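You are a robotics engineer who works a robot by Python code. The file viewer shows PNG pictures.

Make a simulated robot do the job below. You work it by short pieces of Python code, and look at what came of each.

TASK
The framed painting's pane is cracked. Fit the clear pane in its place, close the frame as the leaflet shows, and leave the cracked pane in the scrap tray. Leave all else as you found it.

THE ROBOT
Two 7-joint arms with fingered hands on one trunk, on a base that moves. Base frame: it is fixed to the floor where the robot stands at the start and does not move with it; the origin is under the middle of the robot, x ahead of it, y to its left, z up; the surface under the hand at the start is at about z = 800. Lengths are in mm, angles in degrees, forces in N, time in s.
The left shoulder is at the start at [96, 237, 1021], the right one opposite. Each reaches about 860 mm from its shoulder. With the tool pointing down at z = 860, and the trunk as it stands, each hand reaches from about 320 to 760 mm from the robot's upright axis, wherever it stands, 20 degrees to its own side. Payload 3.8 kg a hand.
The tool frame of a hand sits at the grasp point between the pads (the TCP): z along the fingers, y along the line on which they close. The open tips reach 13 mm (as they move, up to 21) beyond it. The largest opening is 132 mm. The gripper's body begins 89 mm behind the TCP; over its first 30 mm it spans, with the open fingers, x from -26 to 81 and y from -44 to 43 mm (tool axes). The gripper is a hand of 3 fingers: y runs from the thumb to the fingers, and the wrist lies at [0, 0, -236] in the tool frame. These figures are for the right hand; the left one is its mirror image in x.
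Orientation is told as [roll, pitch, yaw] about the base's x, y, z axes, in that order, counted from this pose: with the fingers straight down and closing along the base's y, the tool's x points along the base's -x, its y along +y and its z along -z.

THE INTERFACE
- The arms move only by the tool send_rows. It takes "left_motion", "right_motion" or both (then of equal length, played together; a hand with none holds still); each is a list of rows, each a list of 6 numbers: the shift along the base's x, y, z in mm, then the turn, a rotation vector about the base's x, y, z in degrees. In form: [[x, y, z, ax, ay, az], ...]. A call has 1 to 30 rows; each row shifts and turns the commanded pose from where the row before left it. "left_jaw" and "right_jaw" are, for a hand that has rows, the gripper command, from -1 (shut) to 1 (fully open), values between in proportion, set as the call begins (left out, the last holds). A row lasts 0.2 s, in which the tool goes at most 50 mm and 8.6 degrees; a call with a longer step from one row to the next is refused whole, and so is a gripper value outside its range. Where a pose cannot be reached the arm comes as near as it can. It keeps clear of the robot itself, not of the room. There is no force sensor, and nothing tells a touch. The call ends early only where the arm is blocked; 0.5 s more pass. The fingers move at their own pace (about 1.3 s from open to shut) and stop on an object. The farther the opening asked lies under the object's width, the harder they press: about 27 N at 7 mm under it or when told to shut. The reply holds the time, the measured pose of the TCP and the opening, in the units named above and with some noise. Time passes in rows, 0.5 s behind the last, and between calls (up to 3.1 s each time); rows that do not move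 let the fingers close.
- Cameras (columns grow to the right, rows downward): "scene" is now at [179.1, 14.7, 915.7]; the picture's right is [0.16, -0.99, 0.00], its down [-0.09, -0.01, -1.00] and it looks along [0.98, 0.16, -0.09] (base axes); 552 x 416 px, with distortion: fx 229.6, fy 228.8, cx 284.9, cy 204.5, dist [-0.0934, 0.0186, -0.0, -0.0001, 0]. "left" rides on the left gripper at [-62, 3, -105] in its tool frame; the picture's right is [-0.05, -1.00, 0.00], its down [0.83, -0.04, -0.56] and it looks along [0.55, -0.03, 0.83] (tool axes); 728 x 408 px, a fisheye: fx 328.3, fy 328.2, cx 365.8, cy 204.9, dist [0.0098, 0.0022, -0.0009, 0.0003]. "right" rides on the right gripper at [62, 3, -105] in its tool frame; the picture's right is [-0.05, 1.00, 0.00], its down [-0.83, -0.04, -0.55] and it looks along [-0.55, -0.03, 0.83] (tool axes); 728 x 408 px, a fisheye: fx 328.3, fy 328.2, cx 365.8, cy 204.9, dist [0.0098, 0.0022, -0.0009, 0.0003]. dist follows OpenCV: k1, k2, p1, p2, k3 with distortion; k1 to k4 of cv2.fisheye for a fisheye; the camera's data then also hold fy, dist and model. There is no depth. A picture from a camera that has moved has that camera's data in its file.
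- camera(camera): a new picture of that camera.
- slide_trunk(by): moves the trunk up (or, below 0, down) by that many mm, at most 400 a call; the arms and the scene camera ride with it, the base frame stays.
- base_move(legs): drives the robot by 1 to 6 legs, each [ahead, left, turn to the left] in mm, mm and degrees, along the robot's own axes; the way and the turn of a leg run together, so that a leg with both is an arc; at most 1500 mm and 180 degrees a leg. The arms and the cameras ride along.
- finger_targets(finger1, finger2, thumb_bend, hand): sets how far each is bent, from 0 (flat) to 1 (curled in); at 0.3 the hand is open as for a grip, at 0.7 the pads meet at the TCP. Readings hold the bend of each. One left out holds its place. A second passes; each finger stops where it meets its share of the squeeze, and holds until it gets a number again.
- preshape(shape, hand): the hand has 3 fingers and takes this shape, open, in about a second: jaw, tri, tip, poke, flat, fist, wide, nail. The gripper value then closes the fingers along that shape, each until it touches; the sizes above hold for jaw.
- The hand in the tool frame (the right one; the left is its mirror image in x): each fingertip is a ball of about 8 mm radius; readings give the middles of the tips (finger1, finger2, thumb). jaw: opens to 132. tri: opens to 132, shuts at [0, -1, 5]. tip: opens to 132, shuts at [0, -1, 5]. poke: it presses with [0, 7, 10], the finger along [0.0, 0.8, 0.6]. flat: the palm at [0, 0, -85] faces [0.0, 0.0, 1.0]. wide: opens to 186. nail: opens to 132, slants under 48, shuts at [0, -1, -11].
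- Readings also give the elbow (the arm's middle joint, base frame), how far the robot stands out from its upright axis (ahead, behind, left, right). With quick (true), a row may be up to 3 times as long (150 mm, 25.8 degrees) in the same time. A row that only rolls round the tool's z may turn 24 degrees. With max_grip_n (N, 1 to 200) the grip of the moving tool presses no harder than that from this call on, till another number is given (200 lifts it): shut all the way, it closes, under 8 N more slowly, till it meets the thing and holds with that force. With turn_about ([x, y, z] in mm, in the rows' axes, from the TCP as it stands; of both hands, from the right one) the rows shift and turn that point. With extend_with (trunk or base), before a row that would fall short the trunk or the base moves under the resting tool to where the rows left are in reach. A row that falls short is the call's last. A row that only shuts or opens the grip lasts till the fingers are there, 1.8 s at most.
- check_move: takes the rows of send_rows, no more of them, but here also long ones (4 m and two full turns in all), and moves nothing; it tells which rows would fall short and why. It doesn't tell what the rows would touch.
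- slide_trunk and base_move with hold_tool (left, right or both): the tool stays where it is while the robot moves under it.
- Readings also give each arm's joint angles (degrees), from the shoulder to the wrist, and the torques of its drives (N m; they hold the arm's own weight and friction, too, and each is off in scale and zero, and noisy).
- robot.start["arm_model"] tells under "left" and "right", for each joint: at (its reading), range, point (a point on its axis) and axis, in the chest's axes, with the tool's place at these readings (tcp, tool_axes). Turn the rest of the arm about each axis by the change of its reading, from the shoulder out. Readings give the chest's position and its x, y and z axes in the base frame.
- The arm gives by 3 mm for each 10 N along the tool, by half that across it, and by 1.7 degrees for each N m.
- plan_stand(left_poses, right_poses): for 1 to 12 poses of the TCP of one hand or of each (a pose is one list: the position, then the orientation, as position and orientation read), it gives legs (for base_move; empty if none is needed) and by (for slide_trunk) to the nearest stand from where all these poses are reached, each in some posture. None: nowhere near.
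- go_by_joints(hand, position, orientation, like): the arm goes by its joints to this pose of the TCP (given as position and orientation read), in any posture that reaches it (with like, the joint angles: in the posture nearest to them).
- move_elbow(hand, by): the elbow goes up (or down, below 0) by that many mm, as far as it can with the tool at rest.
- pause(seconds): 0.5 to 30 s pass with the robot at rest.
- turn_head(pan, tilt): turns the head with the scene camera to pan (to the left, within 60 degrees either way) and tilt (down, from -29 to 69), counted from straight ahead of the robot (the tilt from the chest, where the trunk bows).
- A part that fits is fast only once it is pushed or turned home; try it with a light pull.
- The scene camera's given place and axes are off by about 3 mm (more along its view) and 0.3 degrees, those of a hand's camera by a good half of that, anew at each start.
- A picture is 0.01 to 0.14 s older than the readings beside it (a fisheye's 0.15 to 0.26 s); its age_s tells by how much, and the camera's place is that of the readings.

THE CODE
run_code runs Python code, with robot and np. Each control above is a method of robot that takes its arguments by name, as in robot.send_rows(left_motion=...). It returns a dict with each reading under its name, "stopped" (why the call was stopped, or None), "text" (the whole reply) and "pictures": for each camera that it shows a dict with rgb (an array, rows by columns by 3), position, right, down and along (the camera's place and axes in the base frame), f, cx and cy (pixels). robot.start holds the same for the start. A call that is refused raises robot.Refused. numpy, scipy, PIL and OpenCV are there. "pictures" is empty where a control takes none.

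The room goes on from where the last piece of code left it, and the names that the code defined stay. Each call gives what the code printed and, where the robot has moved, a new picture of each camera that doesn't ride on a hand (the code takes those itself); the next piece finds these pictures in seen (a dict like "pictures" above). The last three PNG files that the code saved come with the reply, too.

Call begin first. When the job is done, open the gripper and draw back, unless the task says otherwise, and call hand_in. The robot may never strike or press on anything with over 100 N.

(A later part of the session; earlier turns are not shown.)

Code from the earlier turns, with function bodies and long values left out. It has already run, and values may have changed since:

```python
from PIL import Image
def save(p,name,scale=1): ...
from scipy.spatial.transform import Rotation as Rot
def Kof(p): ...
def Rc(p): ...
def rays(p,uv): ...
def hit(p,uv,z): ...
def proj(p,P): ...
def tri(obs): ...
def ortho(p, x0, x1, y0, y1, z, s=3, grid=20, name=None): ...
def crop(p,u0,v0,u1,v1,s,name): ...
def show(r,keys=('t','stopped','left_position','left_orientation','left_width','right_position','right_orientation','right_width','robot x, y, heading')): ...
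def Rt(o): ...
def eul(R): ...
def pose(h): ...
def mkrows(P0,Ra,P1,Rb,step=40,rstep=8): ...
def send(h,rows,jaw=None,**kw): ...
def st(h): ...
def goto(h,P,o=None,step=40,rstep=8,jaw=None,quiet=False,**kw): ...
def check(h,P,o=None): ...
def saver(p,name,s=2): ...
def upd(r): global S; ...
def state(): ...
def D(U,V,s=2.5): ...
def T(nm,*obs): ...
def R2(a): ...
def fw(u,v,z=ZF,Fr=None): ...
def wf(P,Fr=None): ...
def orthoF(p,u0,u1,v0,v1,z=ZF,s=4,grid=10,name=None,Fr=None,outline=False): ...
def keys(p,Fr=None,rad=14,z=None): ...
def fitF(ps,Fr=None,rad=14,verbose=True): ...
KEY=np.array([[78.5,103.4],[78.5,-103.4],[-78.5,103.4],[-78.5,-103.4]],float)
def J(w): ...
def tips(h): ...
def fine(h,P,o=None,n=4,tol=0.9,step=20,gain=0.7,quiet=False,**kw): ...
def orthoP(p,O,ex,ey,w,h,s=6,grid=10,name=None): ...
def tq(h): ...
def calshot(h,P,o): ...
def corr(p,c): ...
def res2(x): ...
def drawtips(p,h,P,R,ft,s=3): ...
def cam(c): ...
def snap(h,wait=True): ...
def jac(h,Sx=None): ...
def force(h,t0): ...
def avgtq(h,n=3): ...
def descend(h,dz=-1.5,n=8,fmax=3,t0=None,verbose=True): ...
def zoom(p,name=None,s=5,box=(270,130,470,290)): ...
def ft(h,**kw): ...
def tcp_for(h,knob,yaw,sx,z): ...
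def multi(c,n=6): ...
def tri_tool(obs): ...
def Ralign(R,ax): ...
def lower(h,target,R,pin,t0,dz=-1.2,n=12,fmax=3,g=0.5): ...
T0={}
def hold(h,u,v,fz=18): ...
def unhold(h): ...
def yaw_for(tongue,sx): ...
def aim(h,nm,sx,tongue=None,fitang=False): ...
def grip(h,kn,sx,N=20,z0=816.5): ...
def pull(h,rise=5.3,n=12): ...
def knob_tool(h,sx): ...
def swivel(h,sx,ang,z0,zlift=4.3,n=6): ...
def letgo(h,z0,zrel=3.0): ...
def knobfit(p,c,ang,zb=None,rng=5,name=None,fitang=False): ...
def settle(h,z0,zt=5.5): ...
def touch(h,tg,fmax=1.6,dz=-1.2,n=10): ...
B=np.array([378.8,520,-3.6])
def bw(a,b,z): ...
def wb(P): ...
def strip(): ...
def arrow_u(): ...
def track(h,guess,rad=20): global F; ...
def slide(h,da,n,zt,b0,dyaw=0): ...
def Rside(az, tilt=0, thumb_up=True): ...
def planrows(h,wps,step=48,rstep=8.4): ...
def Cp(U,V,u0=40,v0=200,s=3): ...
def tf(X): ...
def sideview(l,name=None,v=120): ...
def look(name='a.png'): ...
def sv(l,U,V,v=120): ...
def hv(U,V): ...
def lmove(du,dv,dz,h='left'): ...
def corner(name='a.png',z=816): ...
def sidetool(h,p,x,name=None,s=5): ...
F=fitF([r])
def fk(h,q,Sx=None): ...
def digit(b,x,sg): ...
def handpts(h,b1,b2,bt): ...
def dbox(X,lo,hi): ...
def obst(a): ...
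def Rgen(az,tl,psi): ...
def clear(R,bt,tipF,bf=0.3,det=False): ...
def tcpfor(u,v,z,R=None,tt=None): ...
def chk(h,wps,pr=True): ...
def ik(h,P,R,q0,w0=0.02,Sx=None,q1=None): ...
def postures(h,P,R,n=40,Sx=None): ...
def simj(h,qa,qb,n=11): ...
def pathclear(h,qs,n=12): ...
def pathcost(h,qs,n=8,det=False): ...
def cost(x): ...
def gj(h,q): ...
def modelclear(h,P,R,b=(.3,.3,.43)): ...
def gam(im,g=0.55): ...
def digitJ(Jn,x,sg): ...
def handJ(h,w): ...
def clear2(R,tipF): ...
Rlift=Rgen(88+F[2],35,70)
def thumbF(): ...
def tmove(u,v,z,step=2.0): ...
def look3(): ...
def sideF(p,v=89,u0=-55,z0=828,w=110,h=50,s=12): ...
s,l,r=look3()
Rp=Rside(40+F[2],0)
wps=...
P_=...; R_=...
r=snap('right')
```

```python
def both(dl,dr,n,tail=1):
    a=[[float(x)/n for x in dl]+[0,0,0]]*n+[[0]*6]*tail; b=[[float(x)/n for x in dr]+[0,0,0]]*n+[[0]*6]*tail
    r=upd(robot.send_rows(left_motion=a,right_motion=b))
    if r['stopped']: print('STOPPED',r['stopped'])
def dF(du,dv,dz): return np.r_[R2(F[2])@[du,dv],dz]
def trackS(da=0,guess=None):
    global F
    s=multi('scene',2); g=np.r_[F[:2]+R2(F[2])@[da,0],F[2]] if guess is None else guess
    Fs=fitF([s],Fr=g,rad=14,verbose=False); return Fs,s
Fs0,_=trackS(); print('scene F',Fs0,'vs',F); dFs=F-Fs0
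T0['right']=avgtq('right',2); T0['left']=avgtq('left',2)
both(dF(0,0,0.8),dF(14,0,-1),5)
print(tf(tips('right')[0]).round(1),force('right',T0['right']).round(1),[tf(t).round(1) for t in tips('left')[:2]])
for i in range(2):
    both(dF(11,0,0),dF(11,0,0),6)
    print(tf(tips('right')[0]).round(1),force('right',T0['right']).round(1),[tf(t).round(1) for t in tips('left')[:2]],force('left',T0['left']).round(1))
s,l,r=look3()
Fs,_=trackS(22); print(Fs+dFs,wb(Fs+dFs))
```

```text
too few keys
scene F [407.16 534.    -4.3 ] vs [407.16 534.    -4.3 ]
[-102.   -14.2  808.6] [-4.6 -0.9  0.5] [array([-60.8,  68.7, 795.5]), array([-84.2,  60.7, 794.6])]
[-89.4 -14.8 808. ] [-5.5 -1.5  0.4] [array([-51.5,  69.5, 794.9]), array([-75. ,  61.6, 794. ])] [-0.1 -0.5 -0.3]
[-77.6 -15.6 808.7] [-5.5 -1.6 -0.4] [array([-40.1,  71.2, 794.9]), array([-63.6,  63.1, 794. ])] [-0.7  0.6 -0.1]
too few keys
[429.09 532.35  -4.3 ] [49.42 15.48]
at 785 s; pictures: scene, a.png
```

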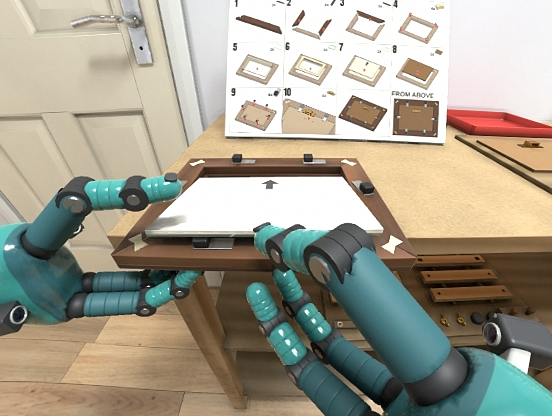

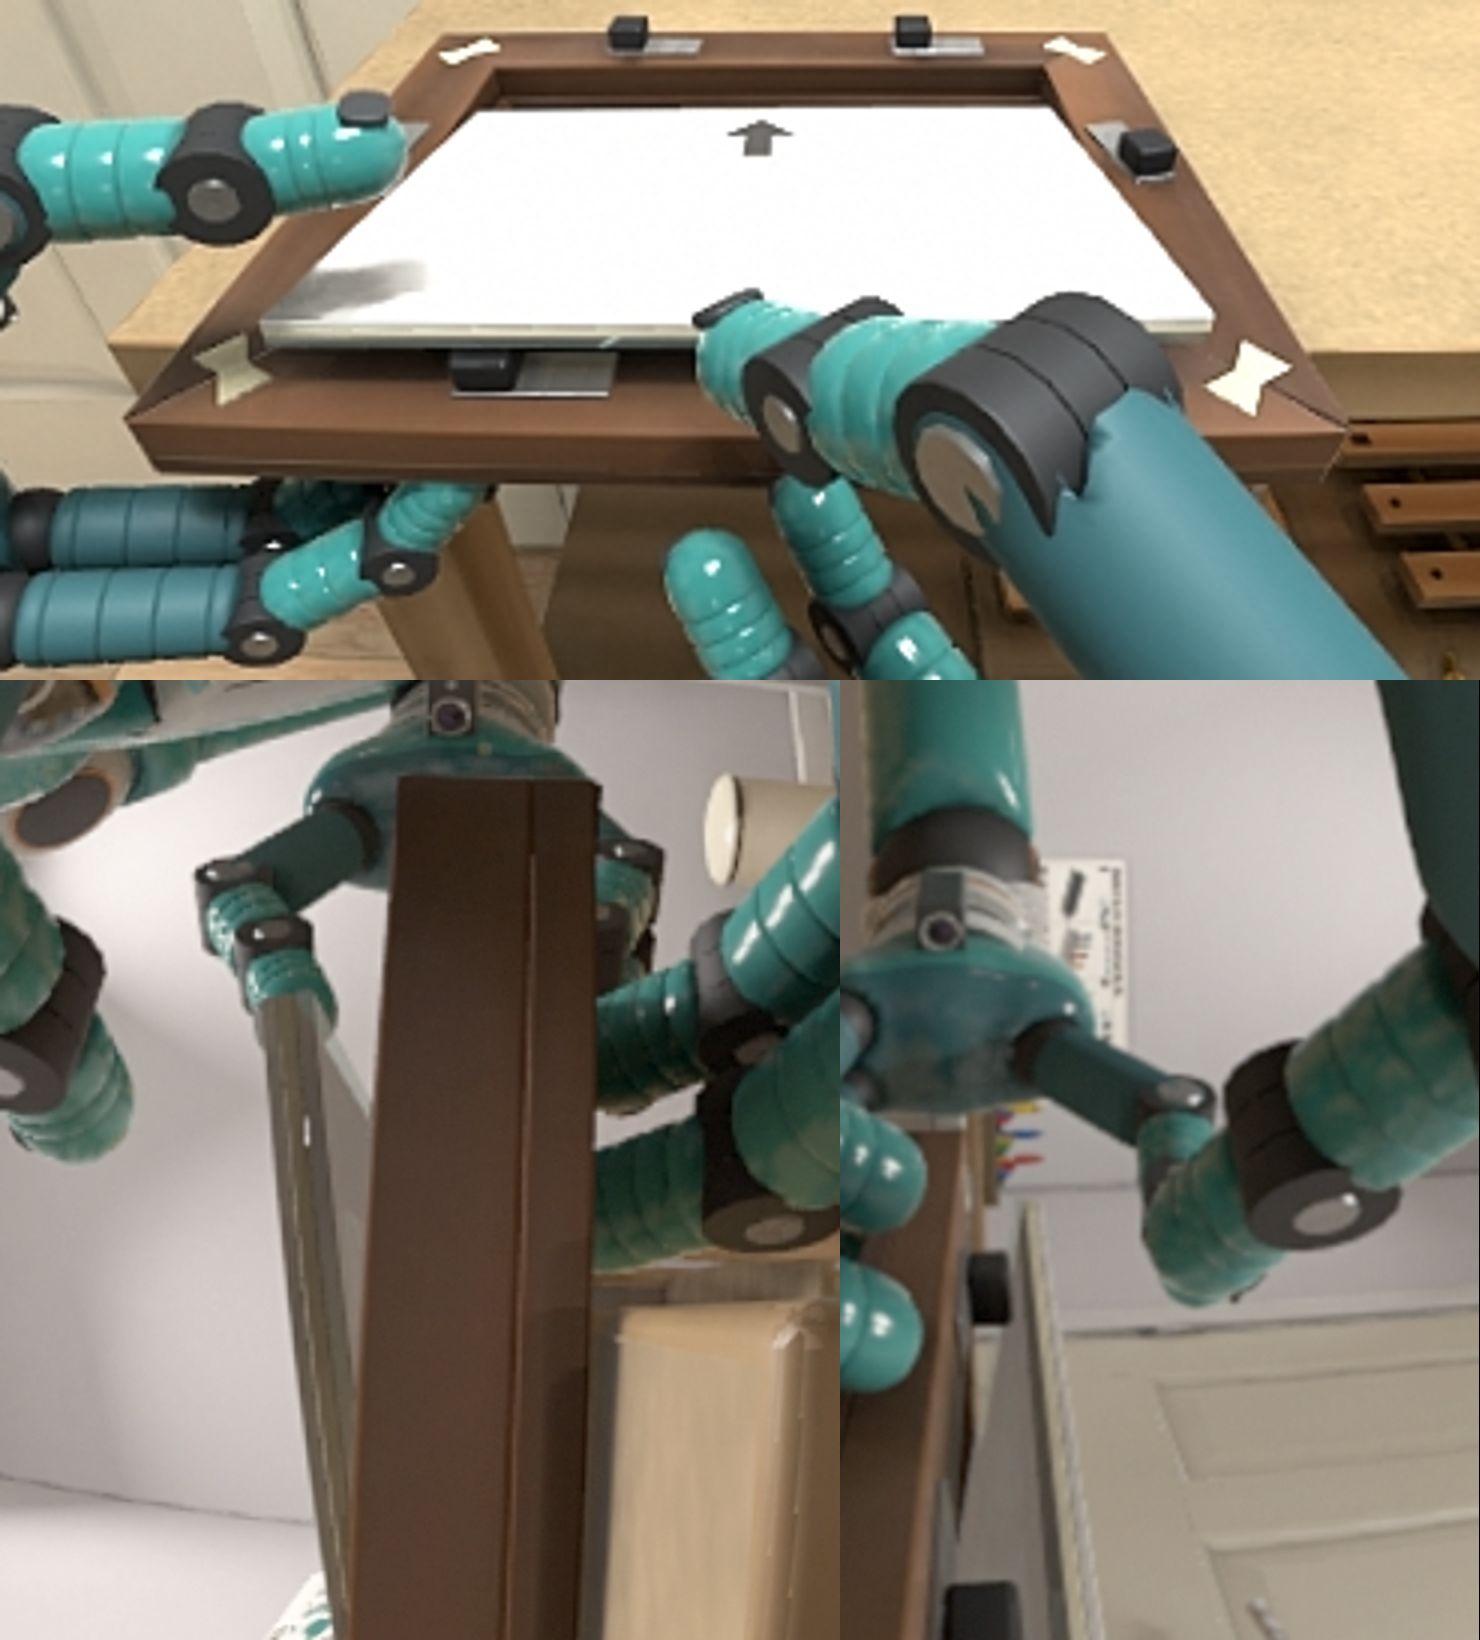

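```python
print(KEY)
F=np.r_[F[:2]+R2(F[2])@[23.5,0],F[2]]
im=orthoF(s,-120,120,-140,140,z=816,s=4,grid=10,name='o1.png')
st('right'); st('left')
```

```text
[[  78.5  103.4]
 [  78.5 -103.4]
 [ -78.5  103.4]
 [ -78.5 -103.4]]
right 785.1 [317.4, 531.2, 830.7] [-90.2, 0.3, 126.1] w 28.3 q [-13.8, 21.5, -42.3, 135.8, -40.9, -3.9, -148.9] elb [-105.7, 204.4, 839.8]
left 785.1 [359.5, 609.2, 810.5] [-89.8, 0.1, 15.0] w 58.7 q [-1.4, 28.0, -4.3, 123.3, -69.3, 54.0, -85.8] elb [18.8, 930.6, 822.9]
at 785 s; pictures: o1.png
```

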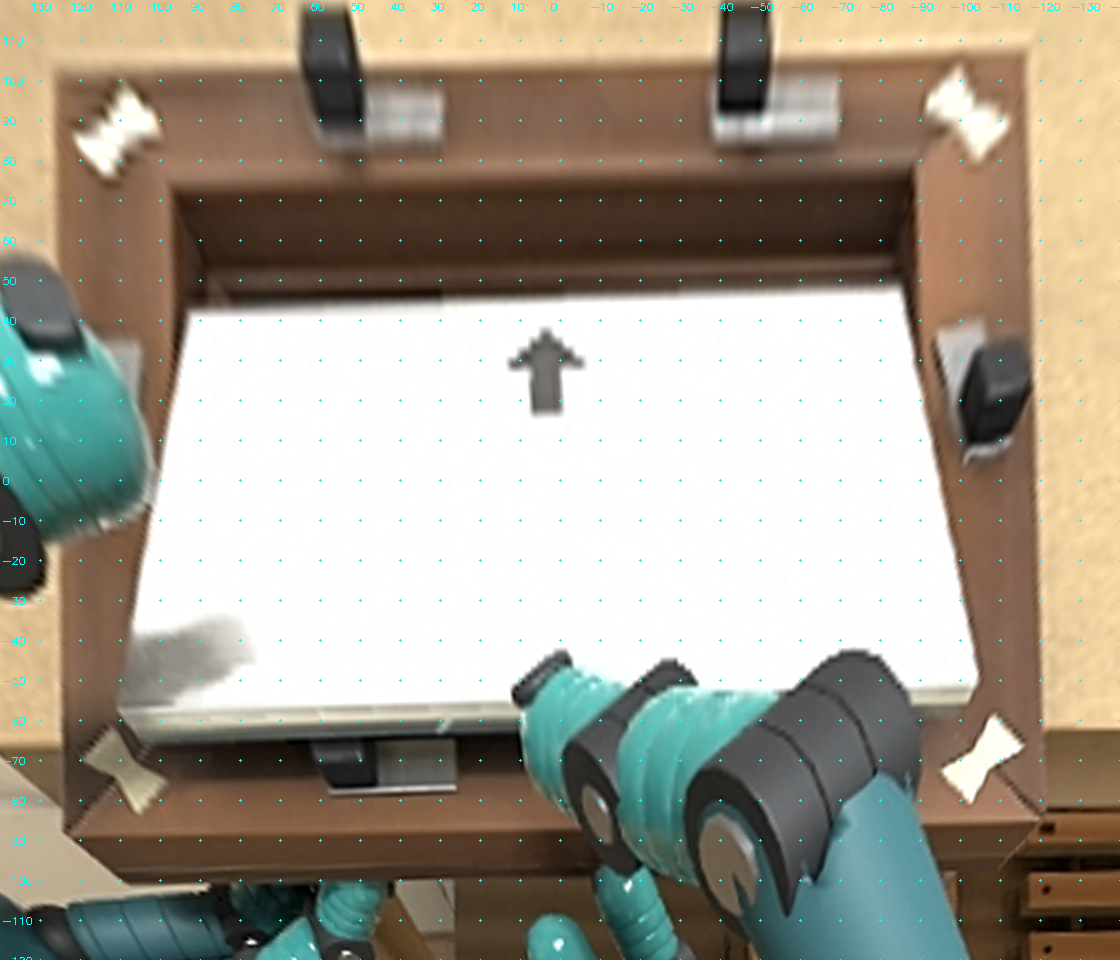

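```python
F=np.r_[F[:2]+R2(F[2])@[1.5,2],F[2]+1.0]
both(dF(2,0,0),dF(-3,0,0),3); send('right',[list(np.r_[dF(0,6,0),0,0,0])]*2+[[0]*6])
T0['right']=avgtq('right',2)
def pushR(du,n,zt=808,v0=None,fmax=7):
    for i in range(n):
        t=tips('right')[0]; dv=0 if v0 is None else 0.3*(v0-wb(t)[1])
        d=np.r_[R2(B[2])@[du,dv],0.3*(zt-t[2])]
        send('right',[list(np.r_[d/2,0,0,0])]*2+[[0]*6]); f=force('right',T0['right'])
        print(np.round(wb(tips('right')[0]),1),tips('right')[0][2],f.round(1))
        if np.linalg.norm(f)>fmax: print('force!'); break
print(wb(F))
pushR(4,5,v0=wb(F)[1]-2)
s,l,r=look3()
```

```text
[52.44 17.44]
[-50.2  15.2] 807.5 [-1.3 -0.4  0.2]
[-45.5  13.6] 808.5 [-3.3 -0.5  0.4]
[-41.8  14.5] 806.8 [-1.1  0.9 -0.4]
[-38.1  14.6] 808.0 [-3.  -0.5  0.1]
[-35.   15.6] 809.4 [-4.2 -0.9  0.2]
at 793 s; pictures: scene, a.png
```

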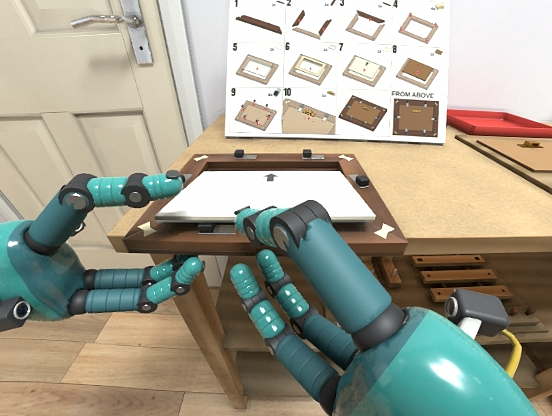

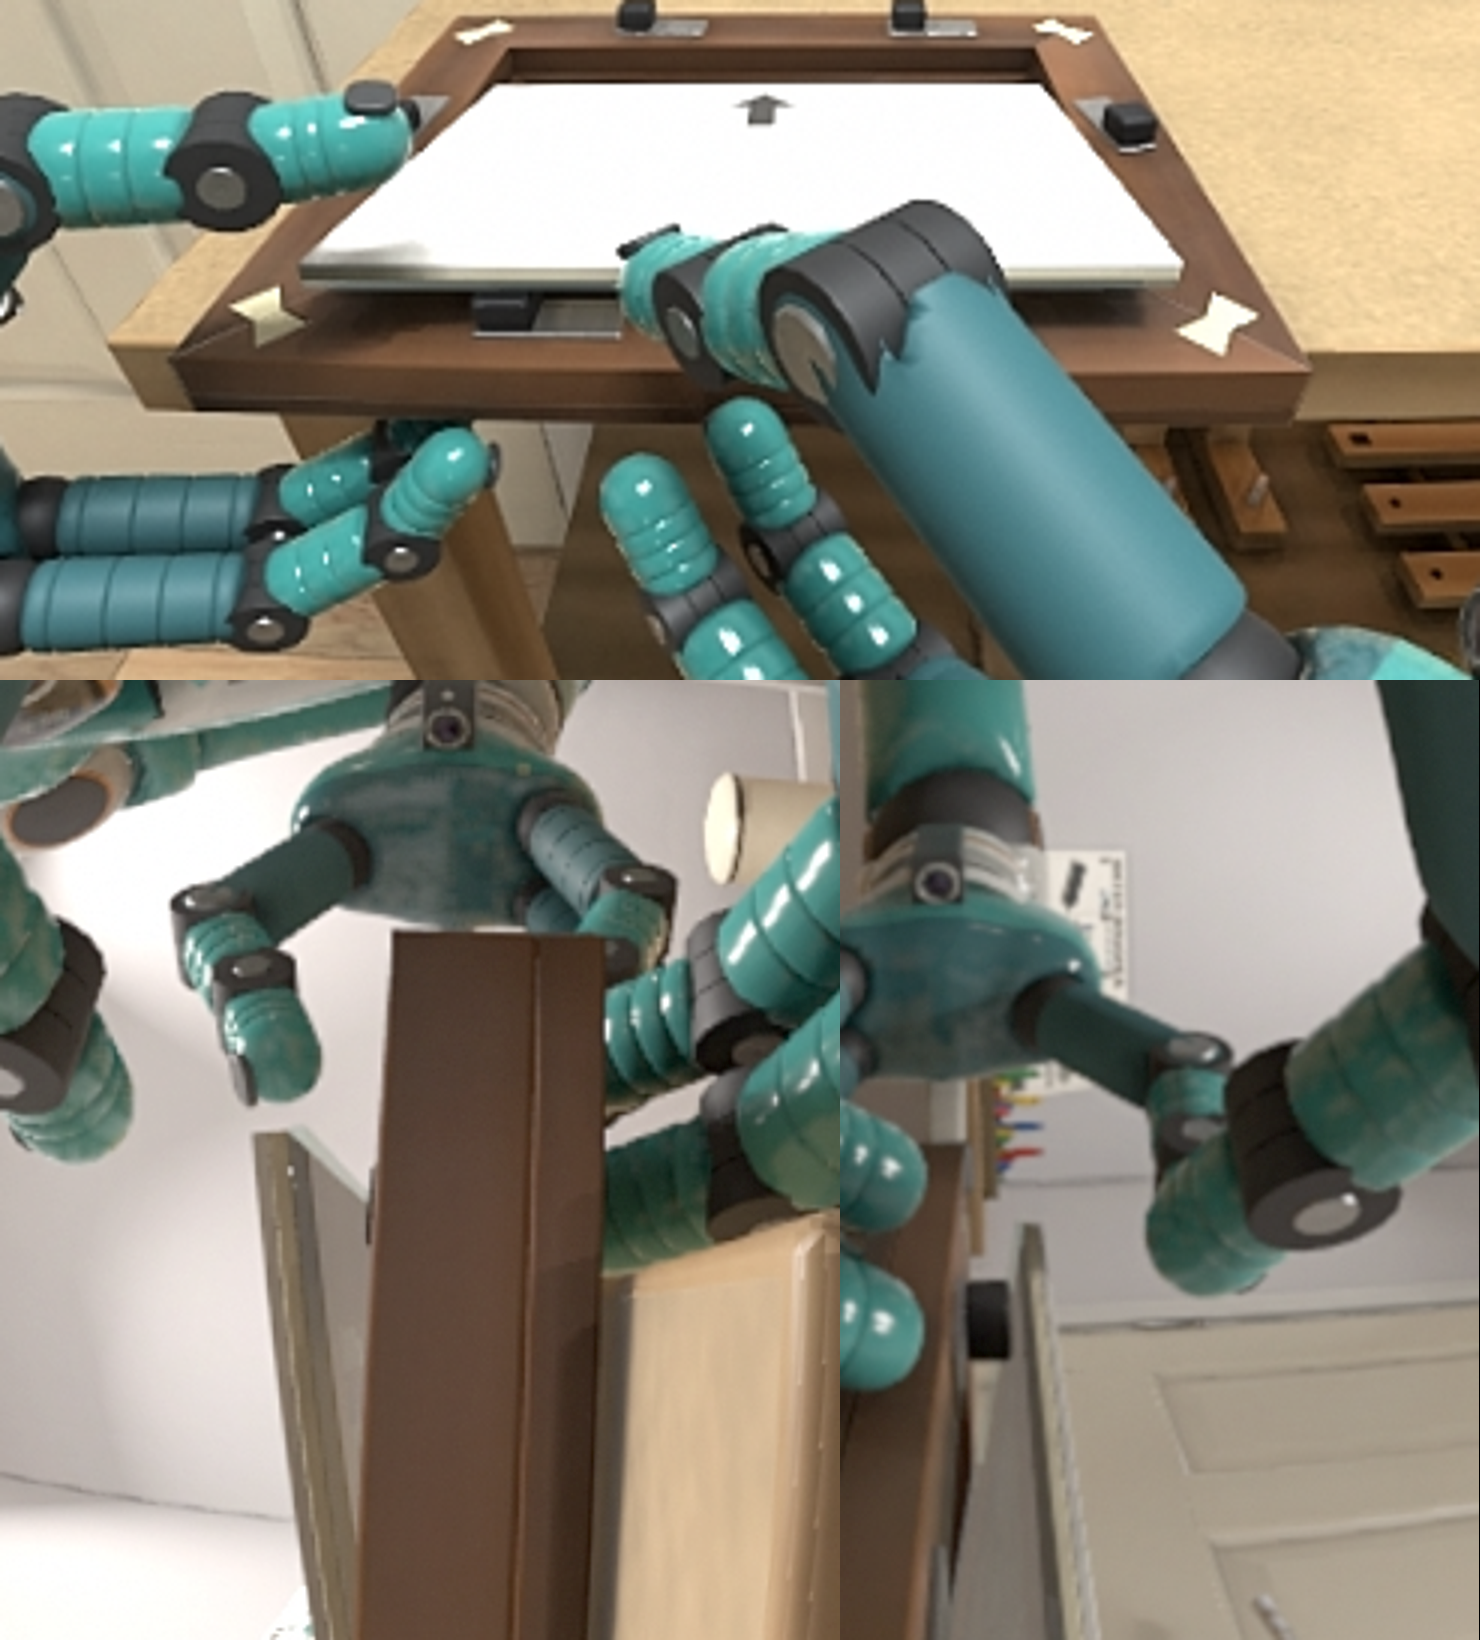

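```python
send('left',[[0,0,-0.5,0,0,0]]*2+[[0]*6])
pushR(4,3,v0=16)
s,l,r=look3()
print([np.r_[wb(t),t[2]].round(1) for t in tips('left')[:2]])
```

```text
[-32.   15.3] 808.7 [-4.4 -0.7 -0.3]
[-26.7  16.2] 808.4 [-6.  -2.2  0.1]
[-21.9  16.9] 805.7 [-5.1 -0.7  0.2]
[array([ -9.4,  85.1, 792.8]), array([-32.4,  79. , 793.9])]
at 796 s; pictures: scene, a.png
```

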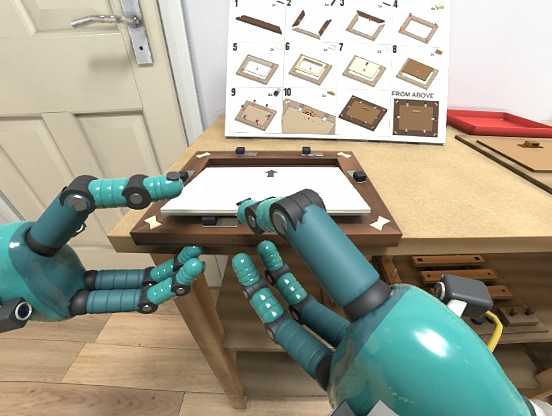

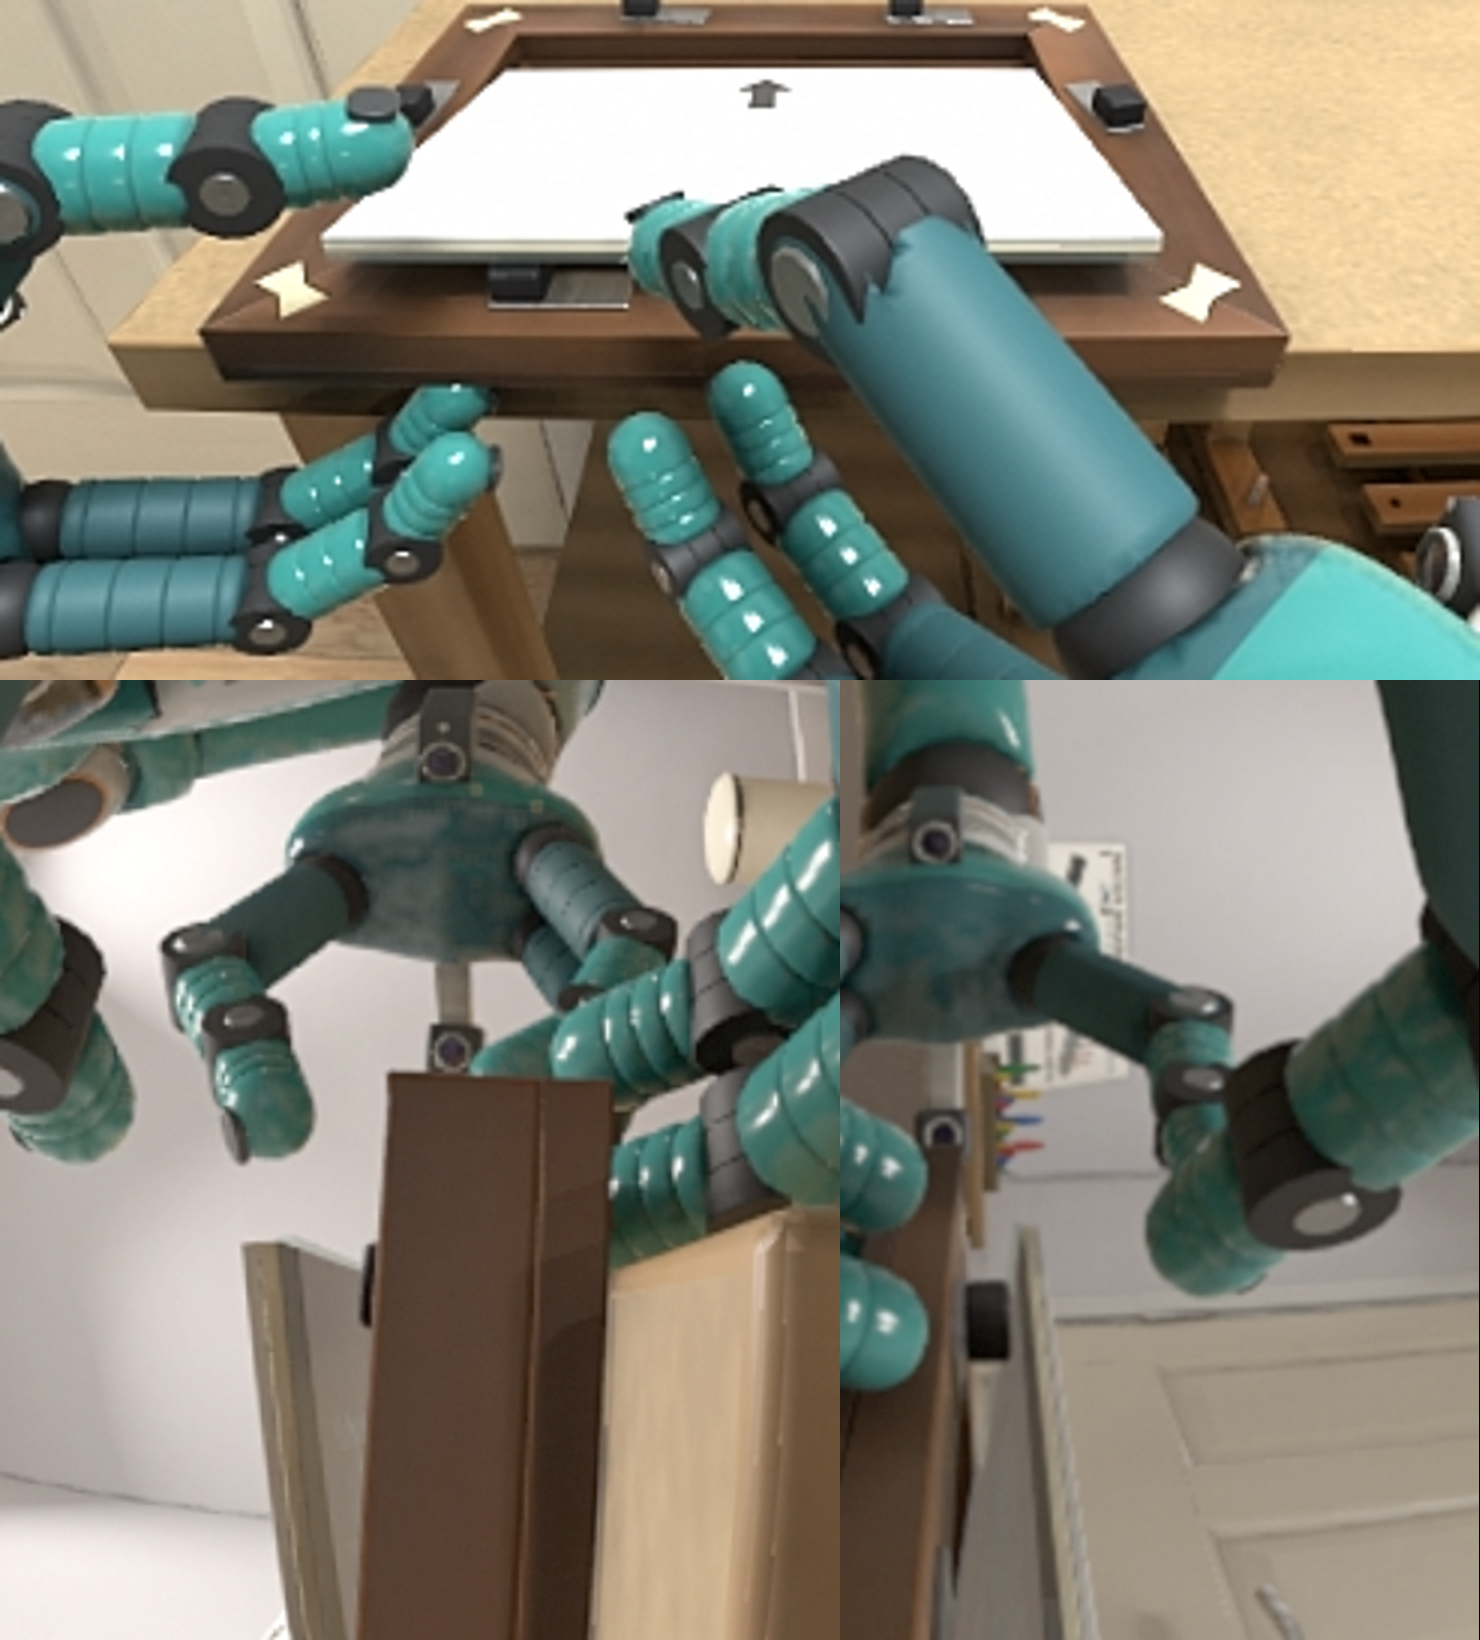

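```python
pushR(4.4,3,zt=811,v0=17,fmax=9)
send('right',[list(np.r_[dF(-10,-3,0),0,0,0])]*3+[[0]*6])
s,l,r=look3()
```

```text
[-17.2  16.7] 809.1 [-4.7 -0.2 -0.9]
[-15.   17.1] 808.7 [-6.  -2.  -0.7]
[-9.2 16.4] 811.1 [-6.3 -0.8 -1.2]
at 801 s; pictures: scene, a.png
```

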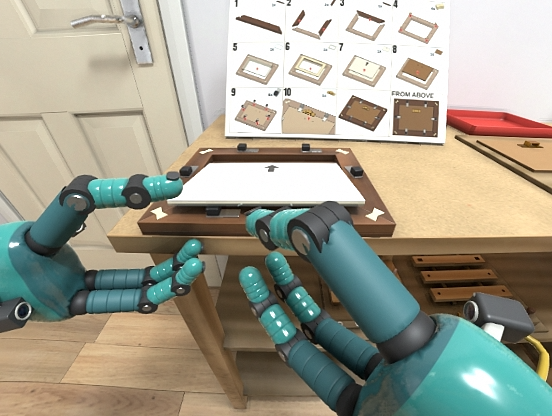

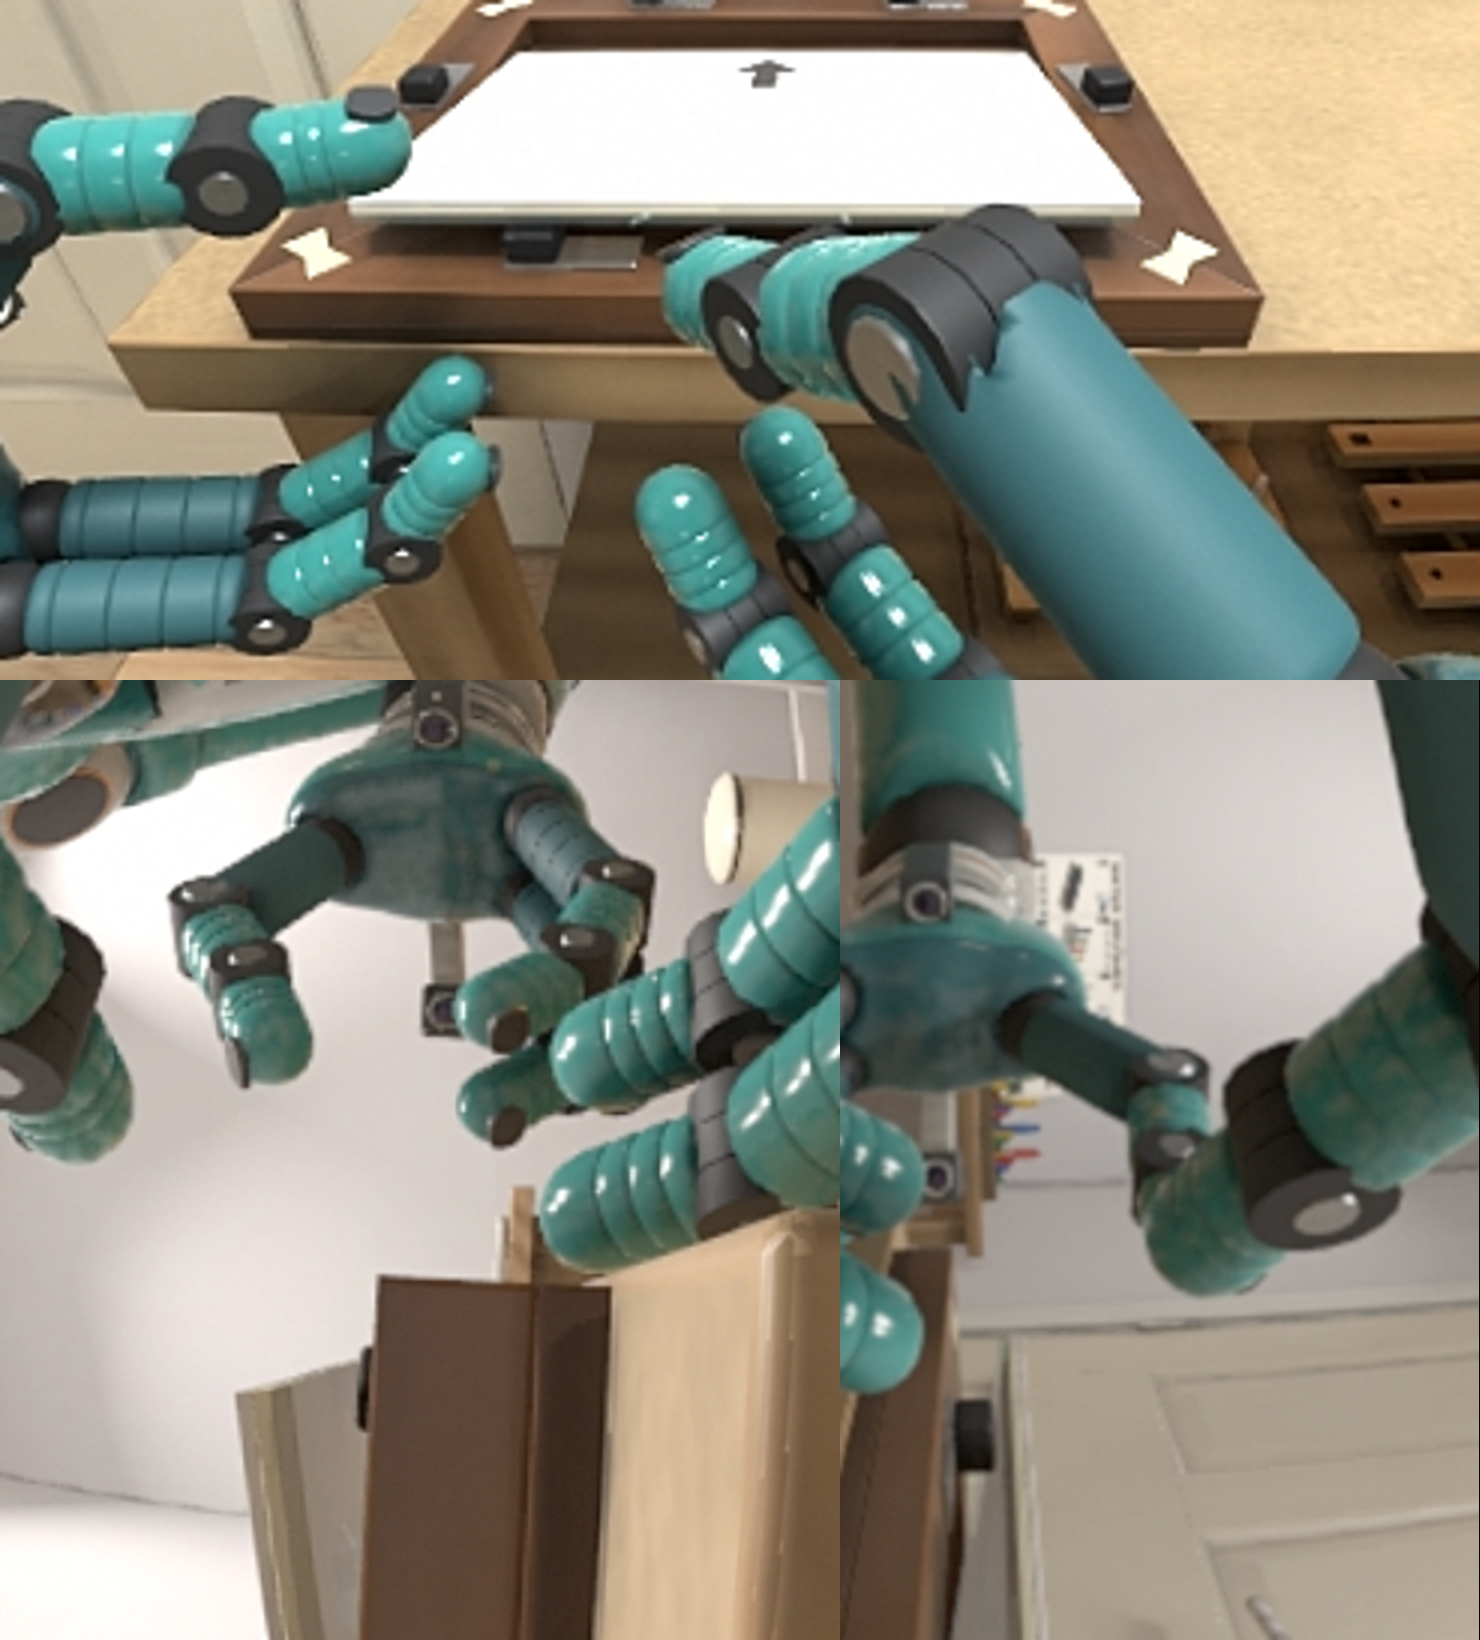

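```python
F=np.r_[bw(94,17.5,0)[:2],B[2]]
both(dF(-30,25,0),dF(-15,-20,0),4)
r_=upd(robot.base_move(legs=[[-190,-30,0]])); print(r_['stopped'],r_['robot x, y, heading'])
upd(robot.preshape(shape='jaw',hand='left')); st('left'); st('right')
P=pose('left')[0]
wps=[(P+[60,30,60],Rside(-75,-10)),([300,680,930],Rside(-75,-50)),([400,600,950],Rt([0,0,10])),(fw(-10,0,940),Rt([0,0,F[2]]))]
chk('left',wps);
```

```text
None [-150.5, 517.2, -3.1]
left 804.7 [144.8, 612.6, 810.1] [-89.8, 0.2, 15.0] w 115.9 q [-7.1, 28.8, -0.7, 124.5, -65.1, 57.4, -89.9] elb [-203.6, 917.9, 833.3]
right 804.7 [123.4, 497.2, 832.0] [-90.2, 0.3, 125.9] w 28.0 q [-15.4, 23.6, -40.4, 137.3, -42.0, -2.5, -146.2] elb [-305.3, 175.6, 848.8]
4 every row is in reach
at 805 s; pictures: scene
```

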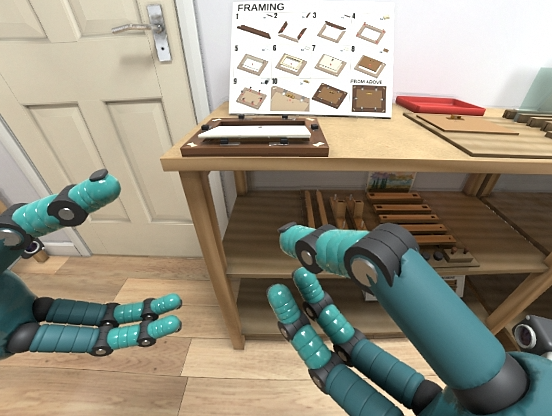

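```python
send('left',planrows('left',wps,step=45),jaw=1); st('left')
l=track('left',F); saver(l,'l.png',1.5)
orthoF(l,-130,110,-135,135,z=816,s=4,grid=10,name='o1.png');
```

```text
left 808.3 [462.0, 534.6, 941.7] [0.2, 0.1, -3.7] w 131.2 q [113.1, 33.5, -64.4, 59.5, -92.9, 100.1, -40.1] elb [264.0, 752.9, 1127.0]
too few keys
too few keys
F [473.71 531.56  -3.6 ] bench [94.  17.5]
at 809 s; pictures: scene, l.png, o1.png
```

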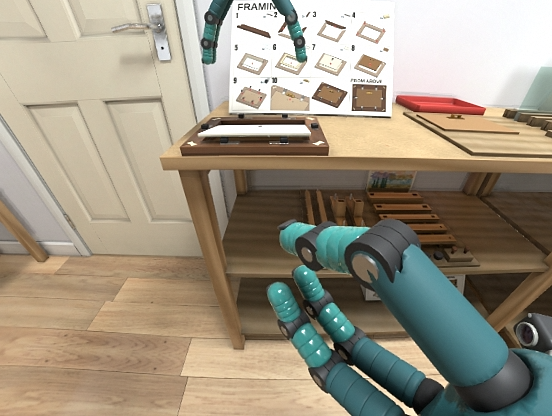

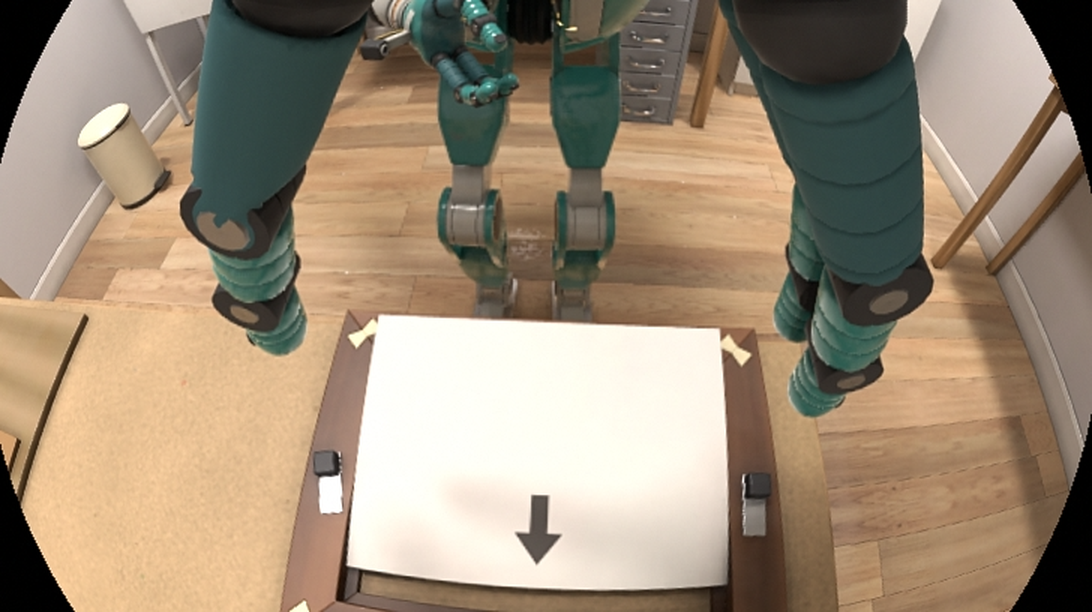

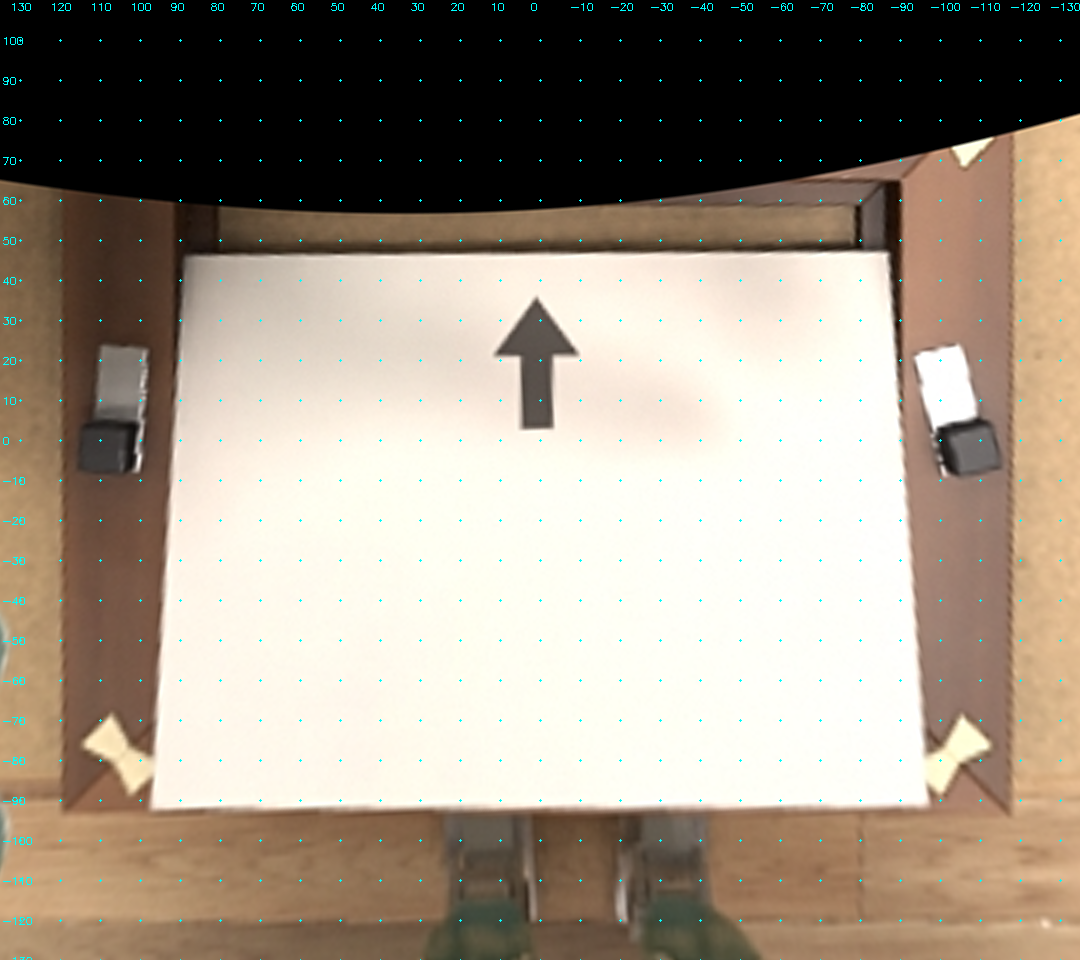

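```python
F=np.r_[fw(0.3,0.4)[:2],-3.6]
Rf=Rside(F[2],-12)
wps=[(fw(-230,0,850),Rside(15,-6)),(fw(-170,0,848),Rf),(fw(-110,0,838),Rf),(fw(-130,0,900),Rf),(bw(-40,-230,900),Rside(F[2],-5)),(bw(-25,-230,803),Rside(F[2],0))]
chk('right',wps)
send('right',planrows('right',wps[:2],step=30),jaw=J(30)); st('right')
r=snap('right'); saver(r,'r.png',1.5)
```

```text
7 every row is in reach
right 812.2 [305.6, 541.6, 848.4] [-77.9, 0.1, 86.5] w 29.0 q [23.5, -7.3, -49.8, 114.1, -66.6, -66.3, -130.5] elb [-96.2, 346.8, 775.5]
at 813 s; pictures: scene, r.png
```

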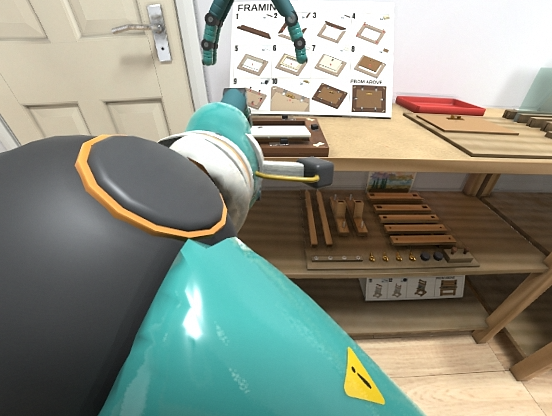

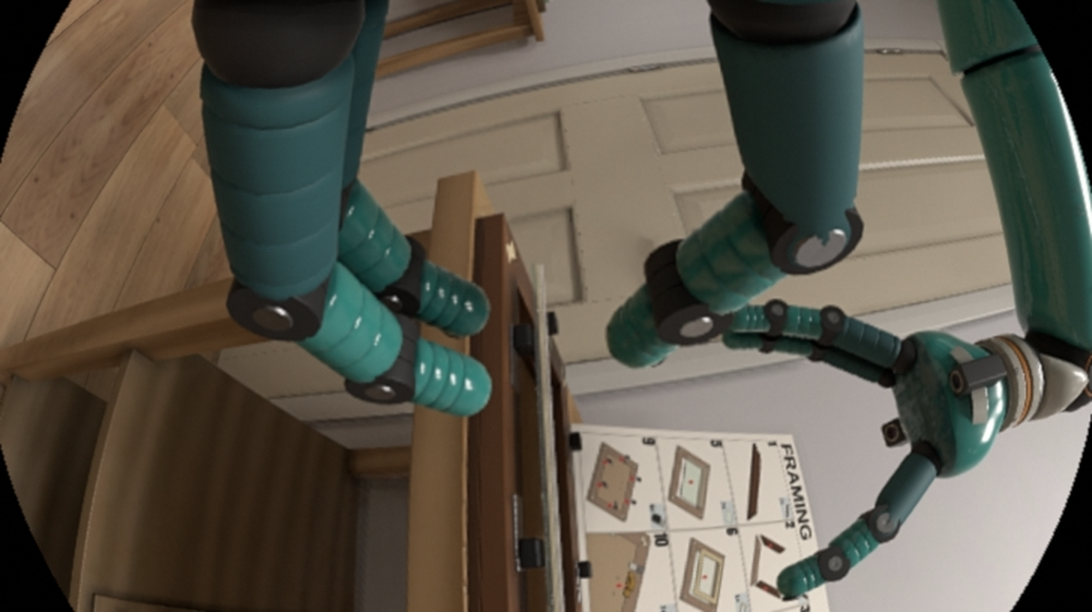

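```python
def upr(p,name=None,s=4,box=(150,250,300,480)):
    # upright view for a thumb-up right hand: image 'right' (+y tool) is down
    im=np.rot90(p['rgb'],-1)   # 728 x 408
    im=np.ascontiguousarray(im); 
    if box: im=im[box[1]:box[3],box[0]:box[2]]
    im=np.array(Image.fromarray(im).resize((int(im.shape[1]*s),int(im.shape[0]*s)),Image.BICUBIC)); im=gam(im,0.8)
    if name: Image.fromarray(im).save(name)
    return im
oL=[0,0,F[2]-4.6]
goto('left',fw(8,0,860),oL,step=25,quiet=True); fine('left',fw(8,0,838),oL,step=10)
touch('left',fw(8,0,830),fmax=2.0,dz=-1.2,n=12)
print([tf(t).round(1) for t in tips('left')])
def dragL(n,du=-4,slope=0.176,ftg=3.0,v0=0,h='left'):
    for i in range(n):
        f=force(h,T0[h]); P=tf(pose(h)[0])
        dz=-du*slope+np.clip(0.2*(f[2]-ftg),-0.7,0.7)
        d=dF(du,0.3*(v0-P[1]),dz)
        send(h,[list(np.r_[d/2,0,0,0])]*2+[[0]*6]); print(tf(pose(h)[0]).round(1),force(h,T0[h]).round(1))
dragL(4)
r=snap('right'); upr(r,'r.png',3,(0,250,408,480)); l=cam('left'); orthoF(l,-150,70,-135,135,z=830,s=4,grid=10,name='o1.png');
```

```text
left 816.5 [480.0, 532.6, 837.6] [0.0, 0.1, -8.0] w 131.2 q [105.6, 28.2, -68.3, 51.4, -97.1, 90.1, -49.7] elb [262.5, 733.5, 1079.2]
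touch [482.6, 531.8, 830.2] [0.94 0.22 3.42] err [0.58 0.36]
[array([ 27.1,  73.4, 824.8]), array([  2.7,  74.8, 825.2]), array([  3.4, -74.4, 826.5])]
[  2.9  -1.4 831.9] [ 1.5 -0.1  3. ]
[ -0.2   0.2 831.5] [ 1.6 -0.2  3. ]
[ -3.1  -0.4 831.2] [ 1.8 -0.1  3.3]
[ -7.5  -0.1 832.8] [ 1.8 -0.4  2.7]
at 825 s; pictures: scene, r.png, o1.png
```

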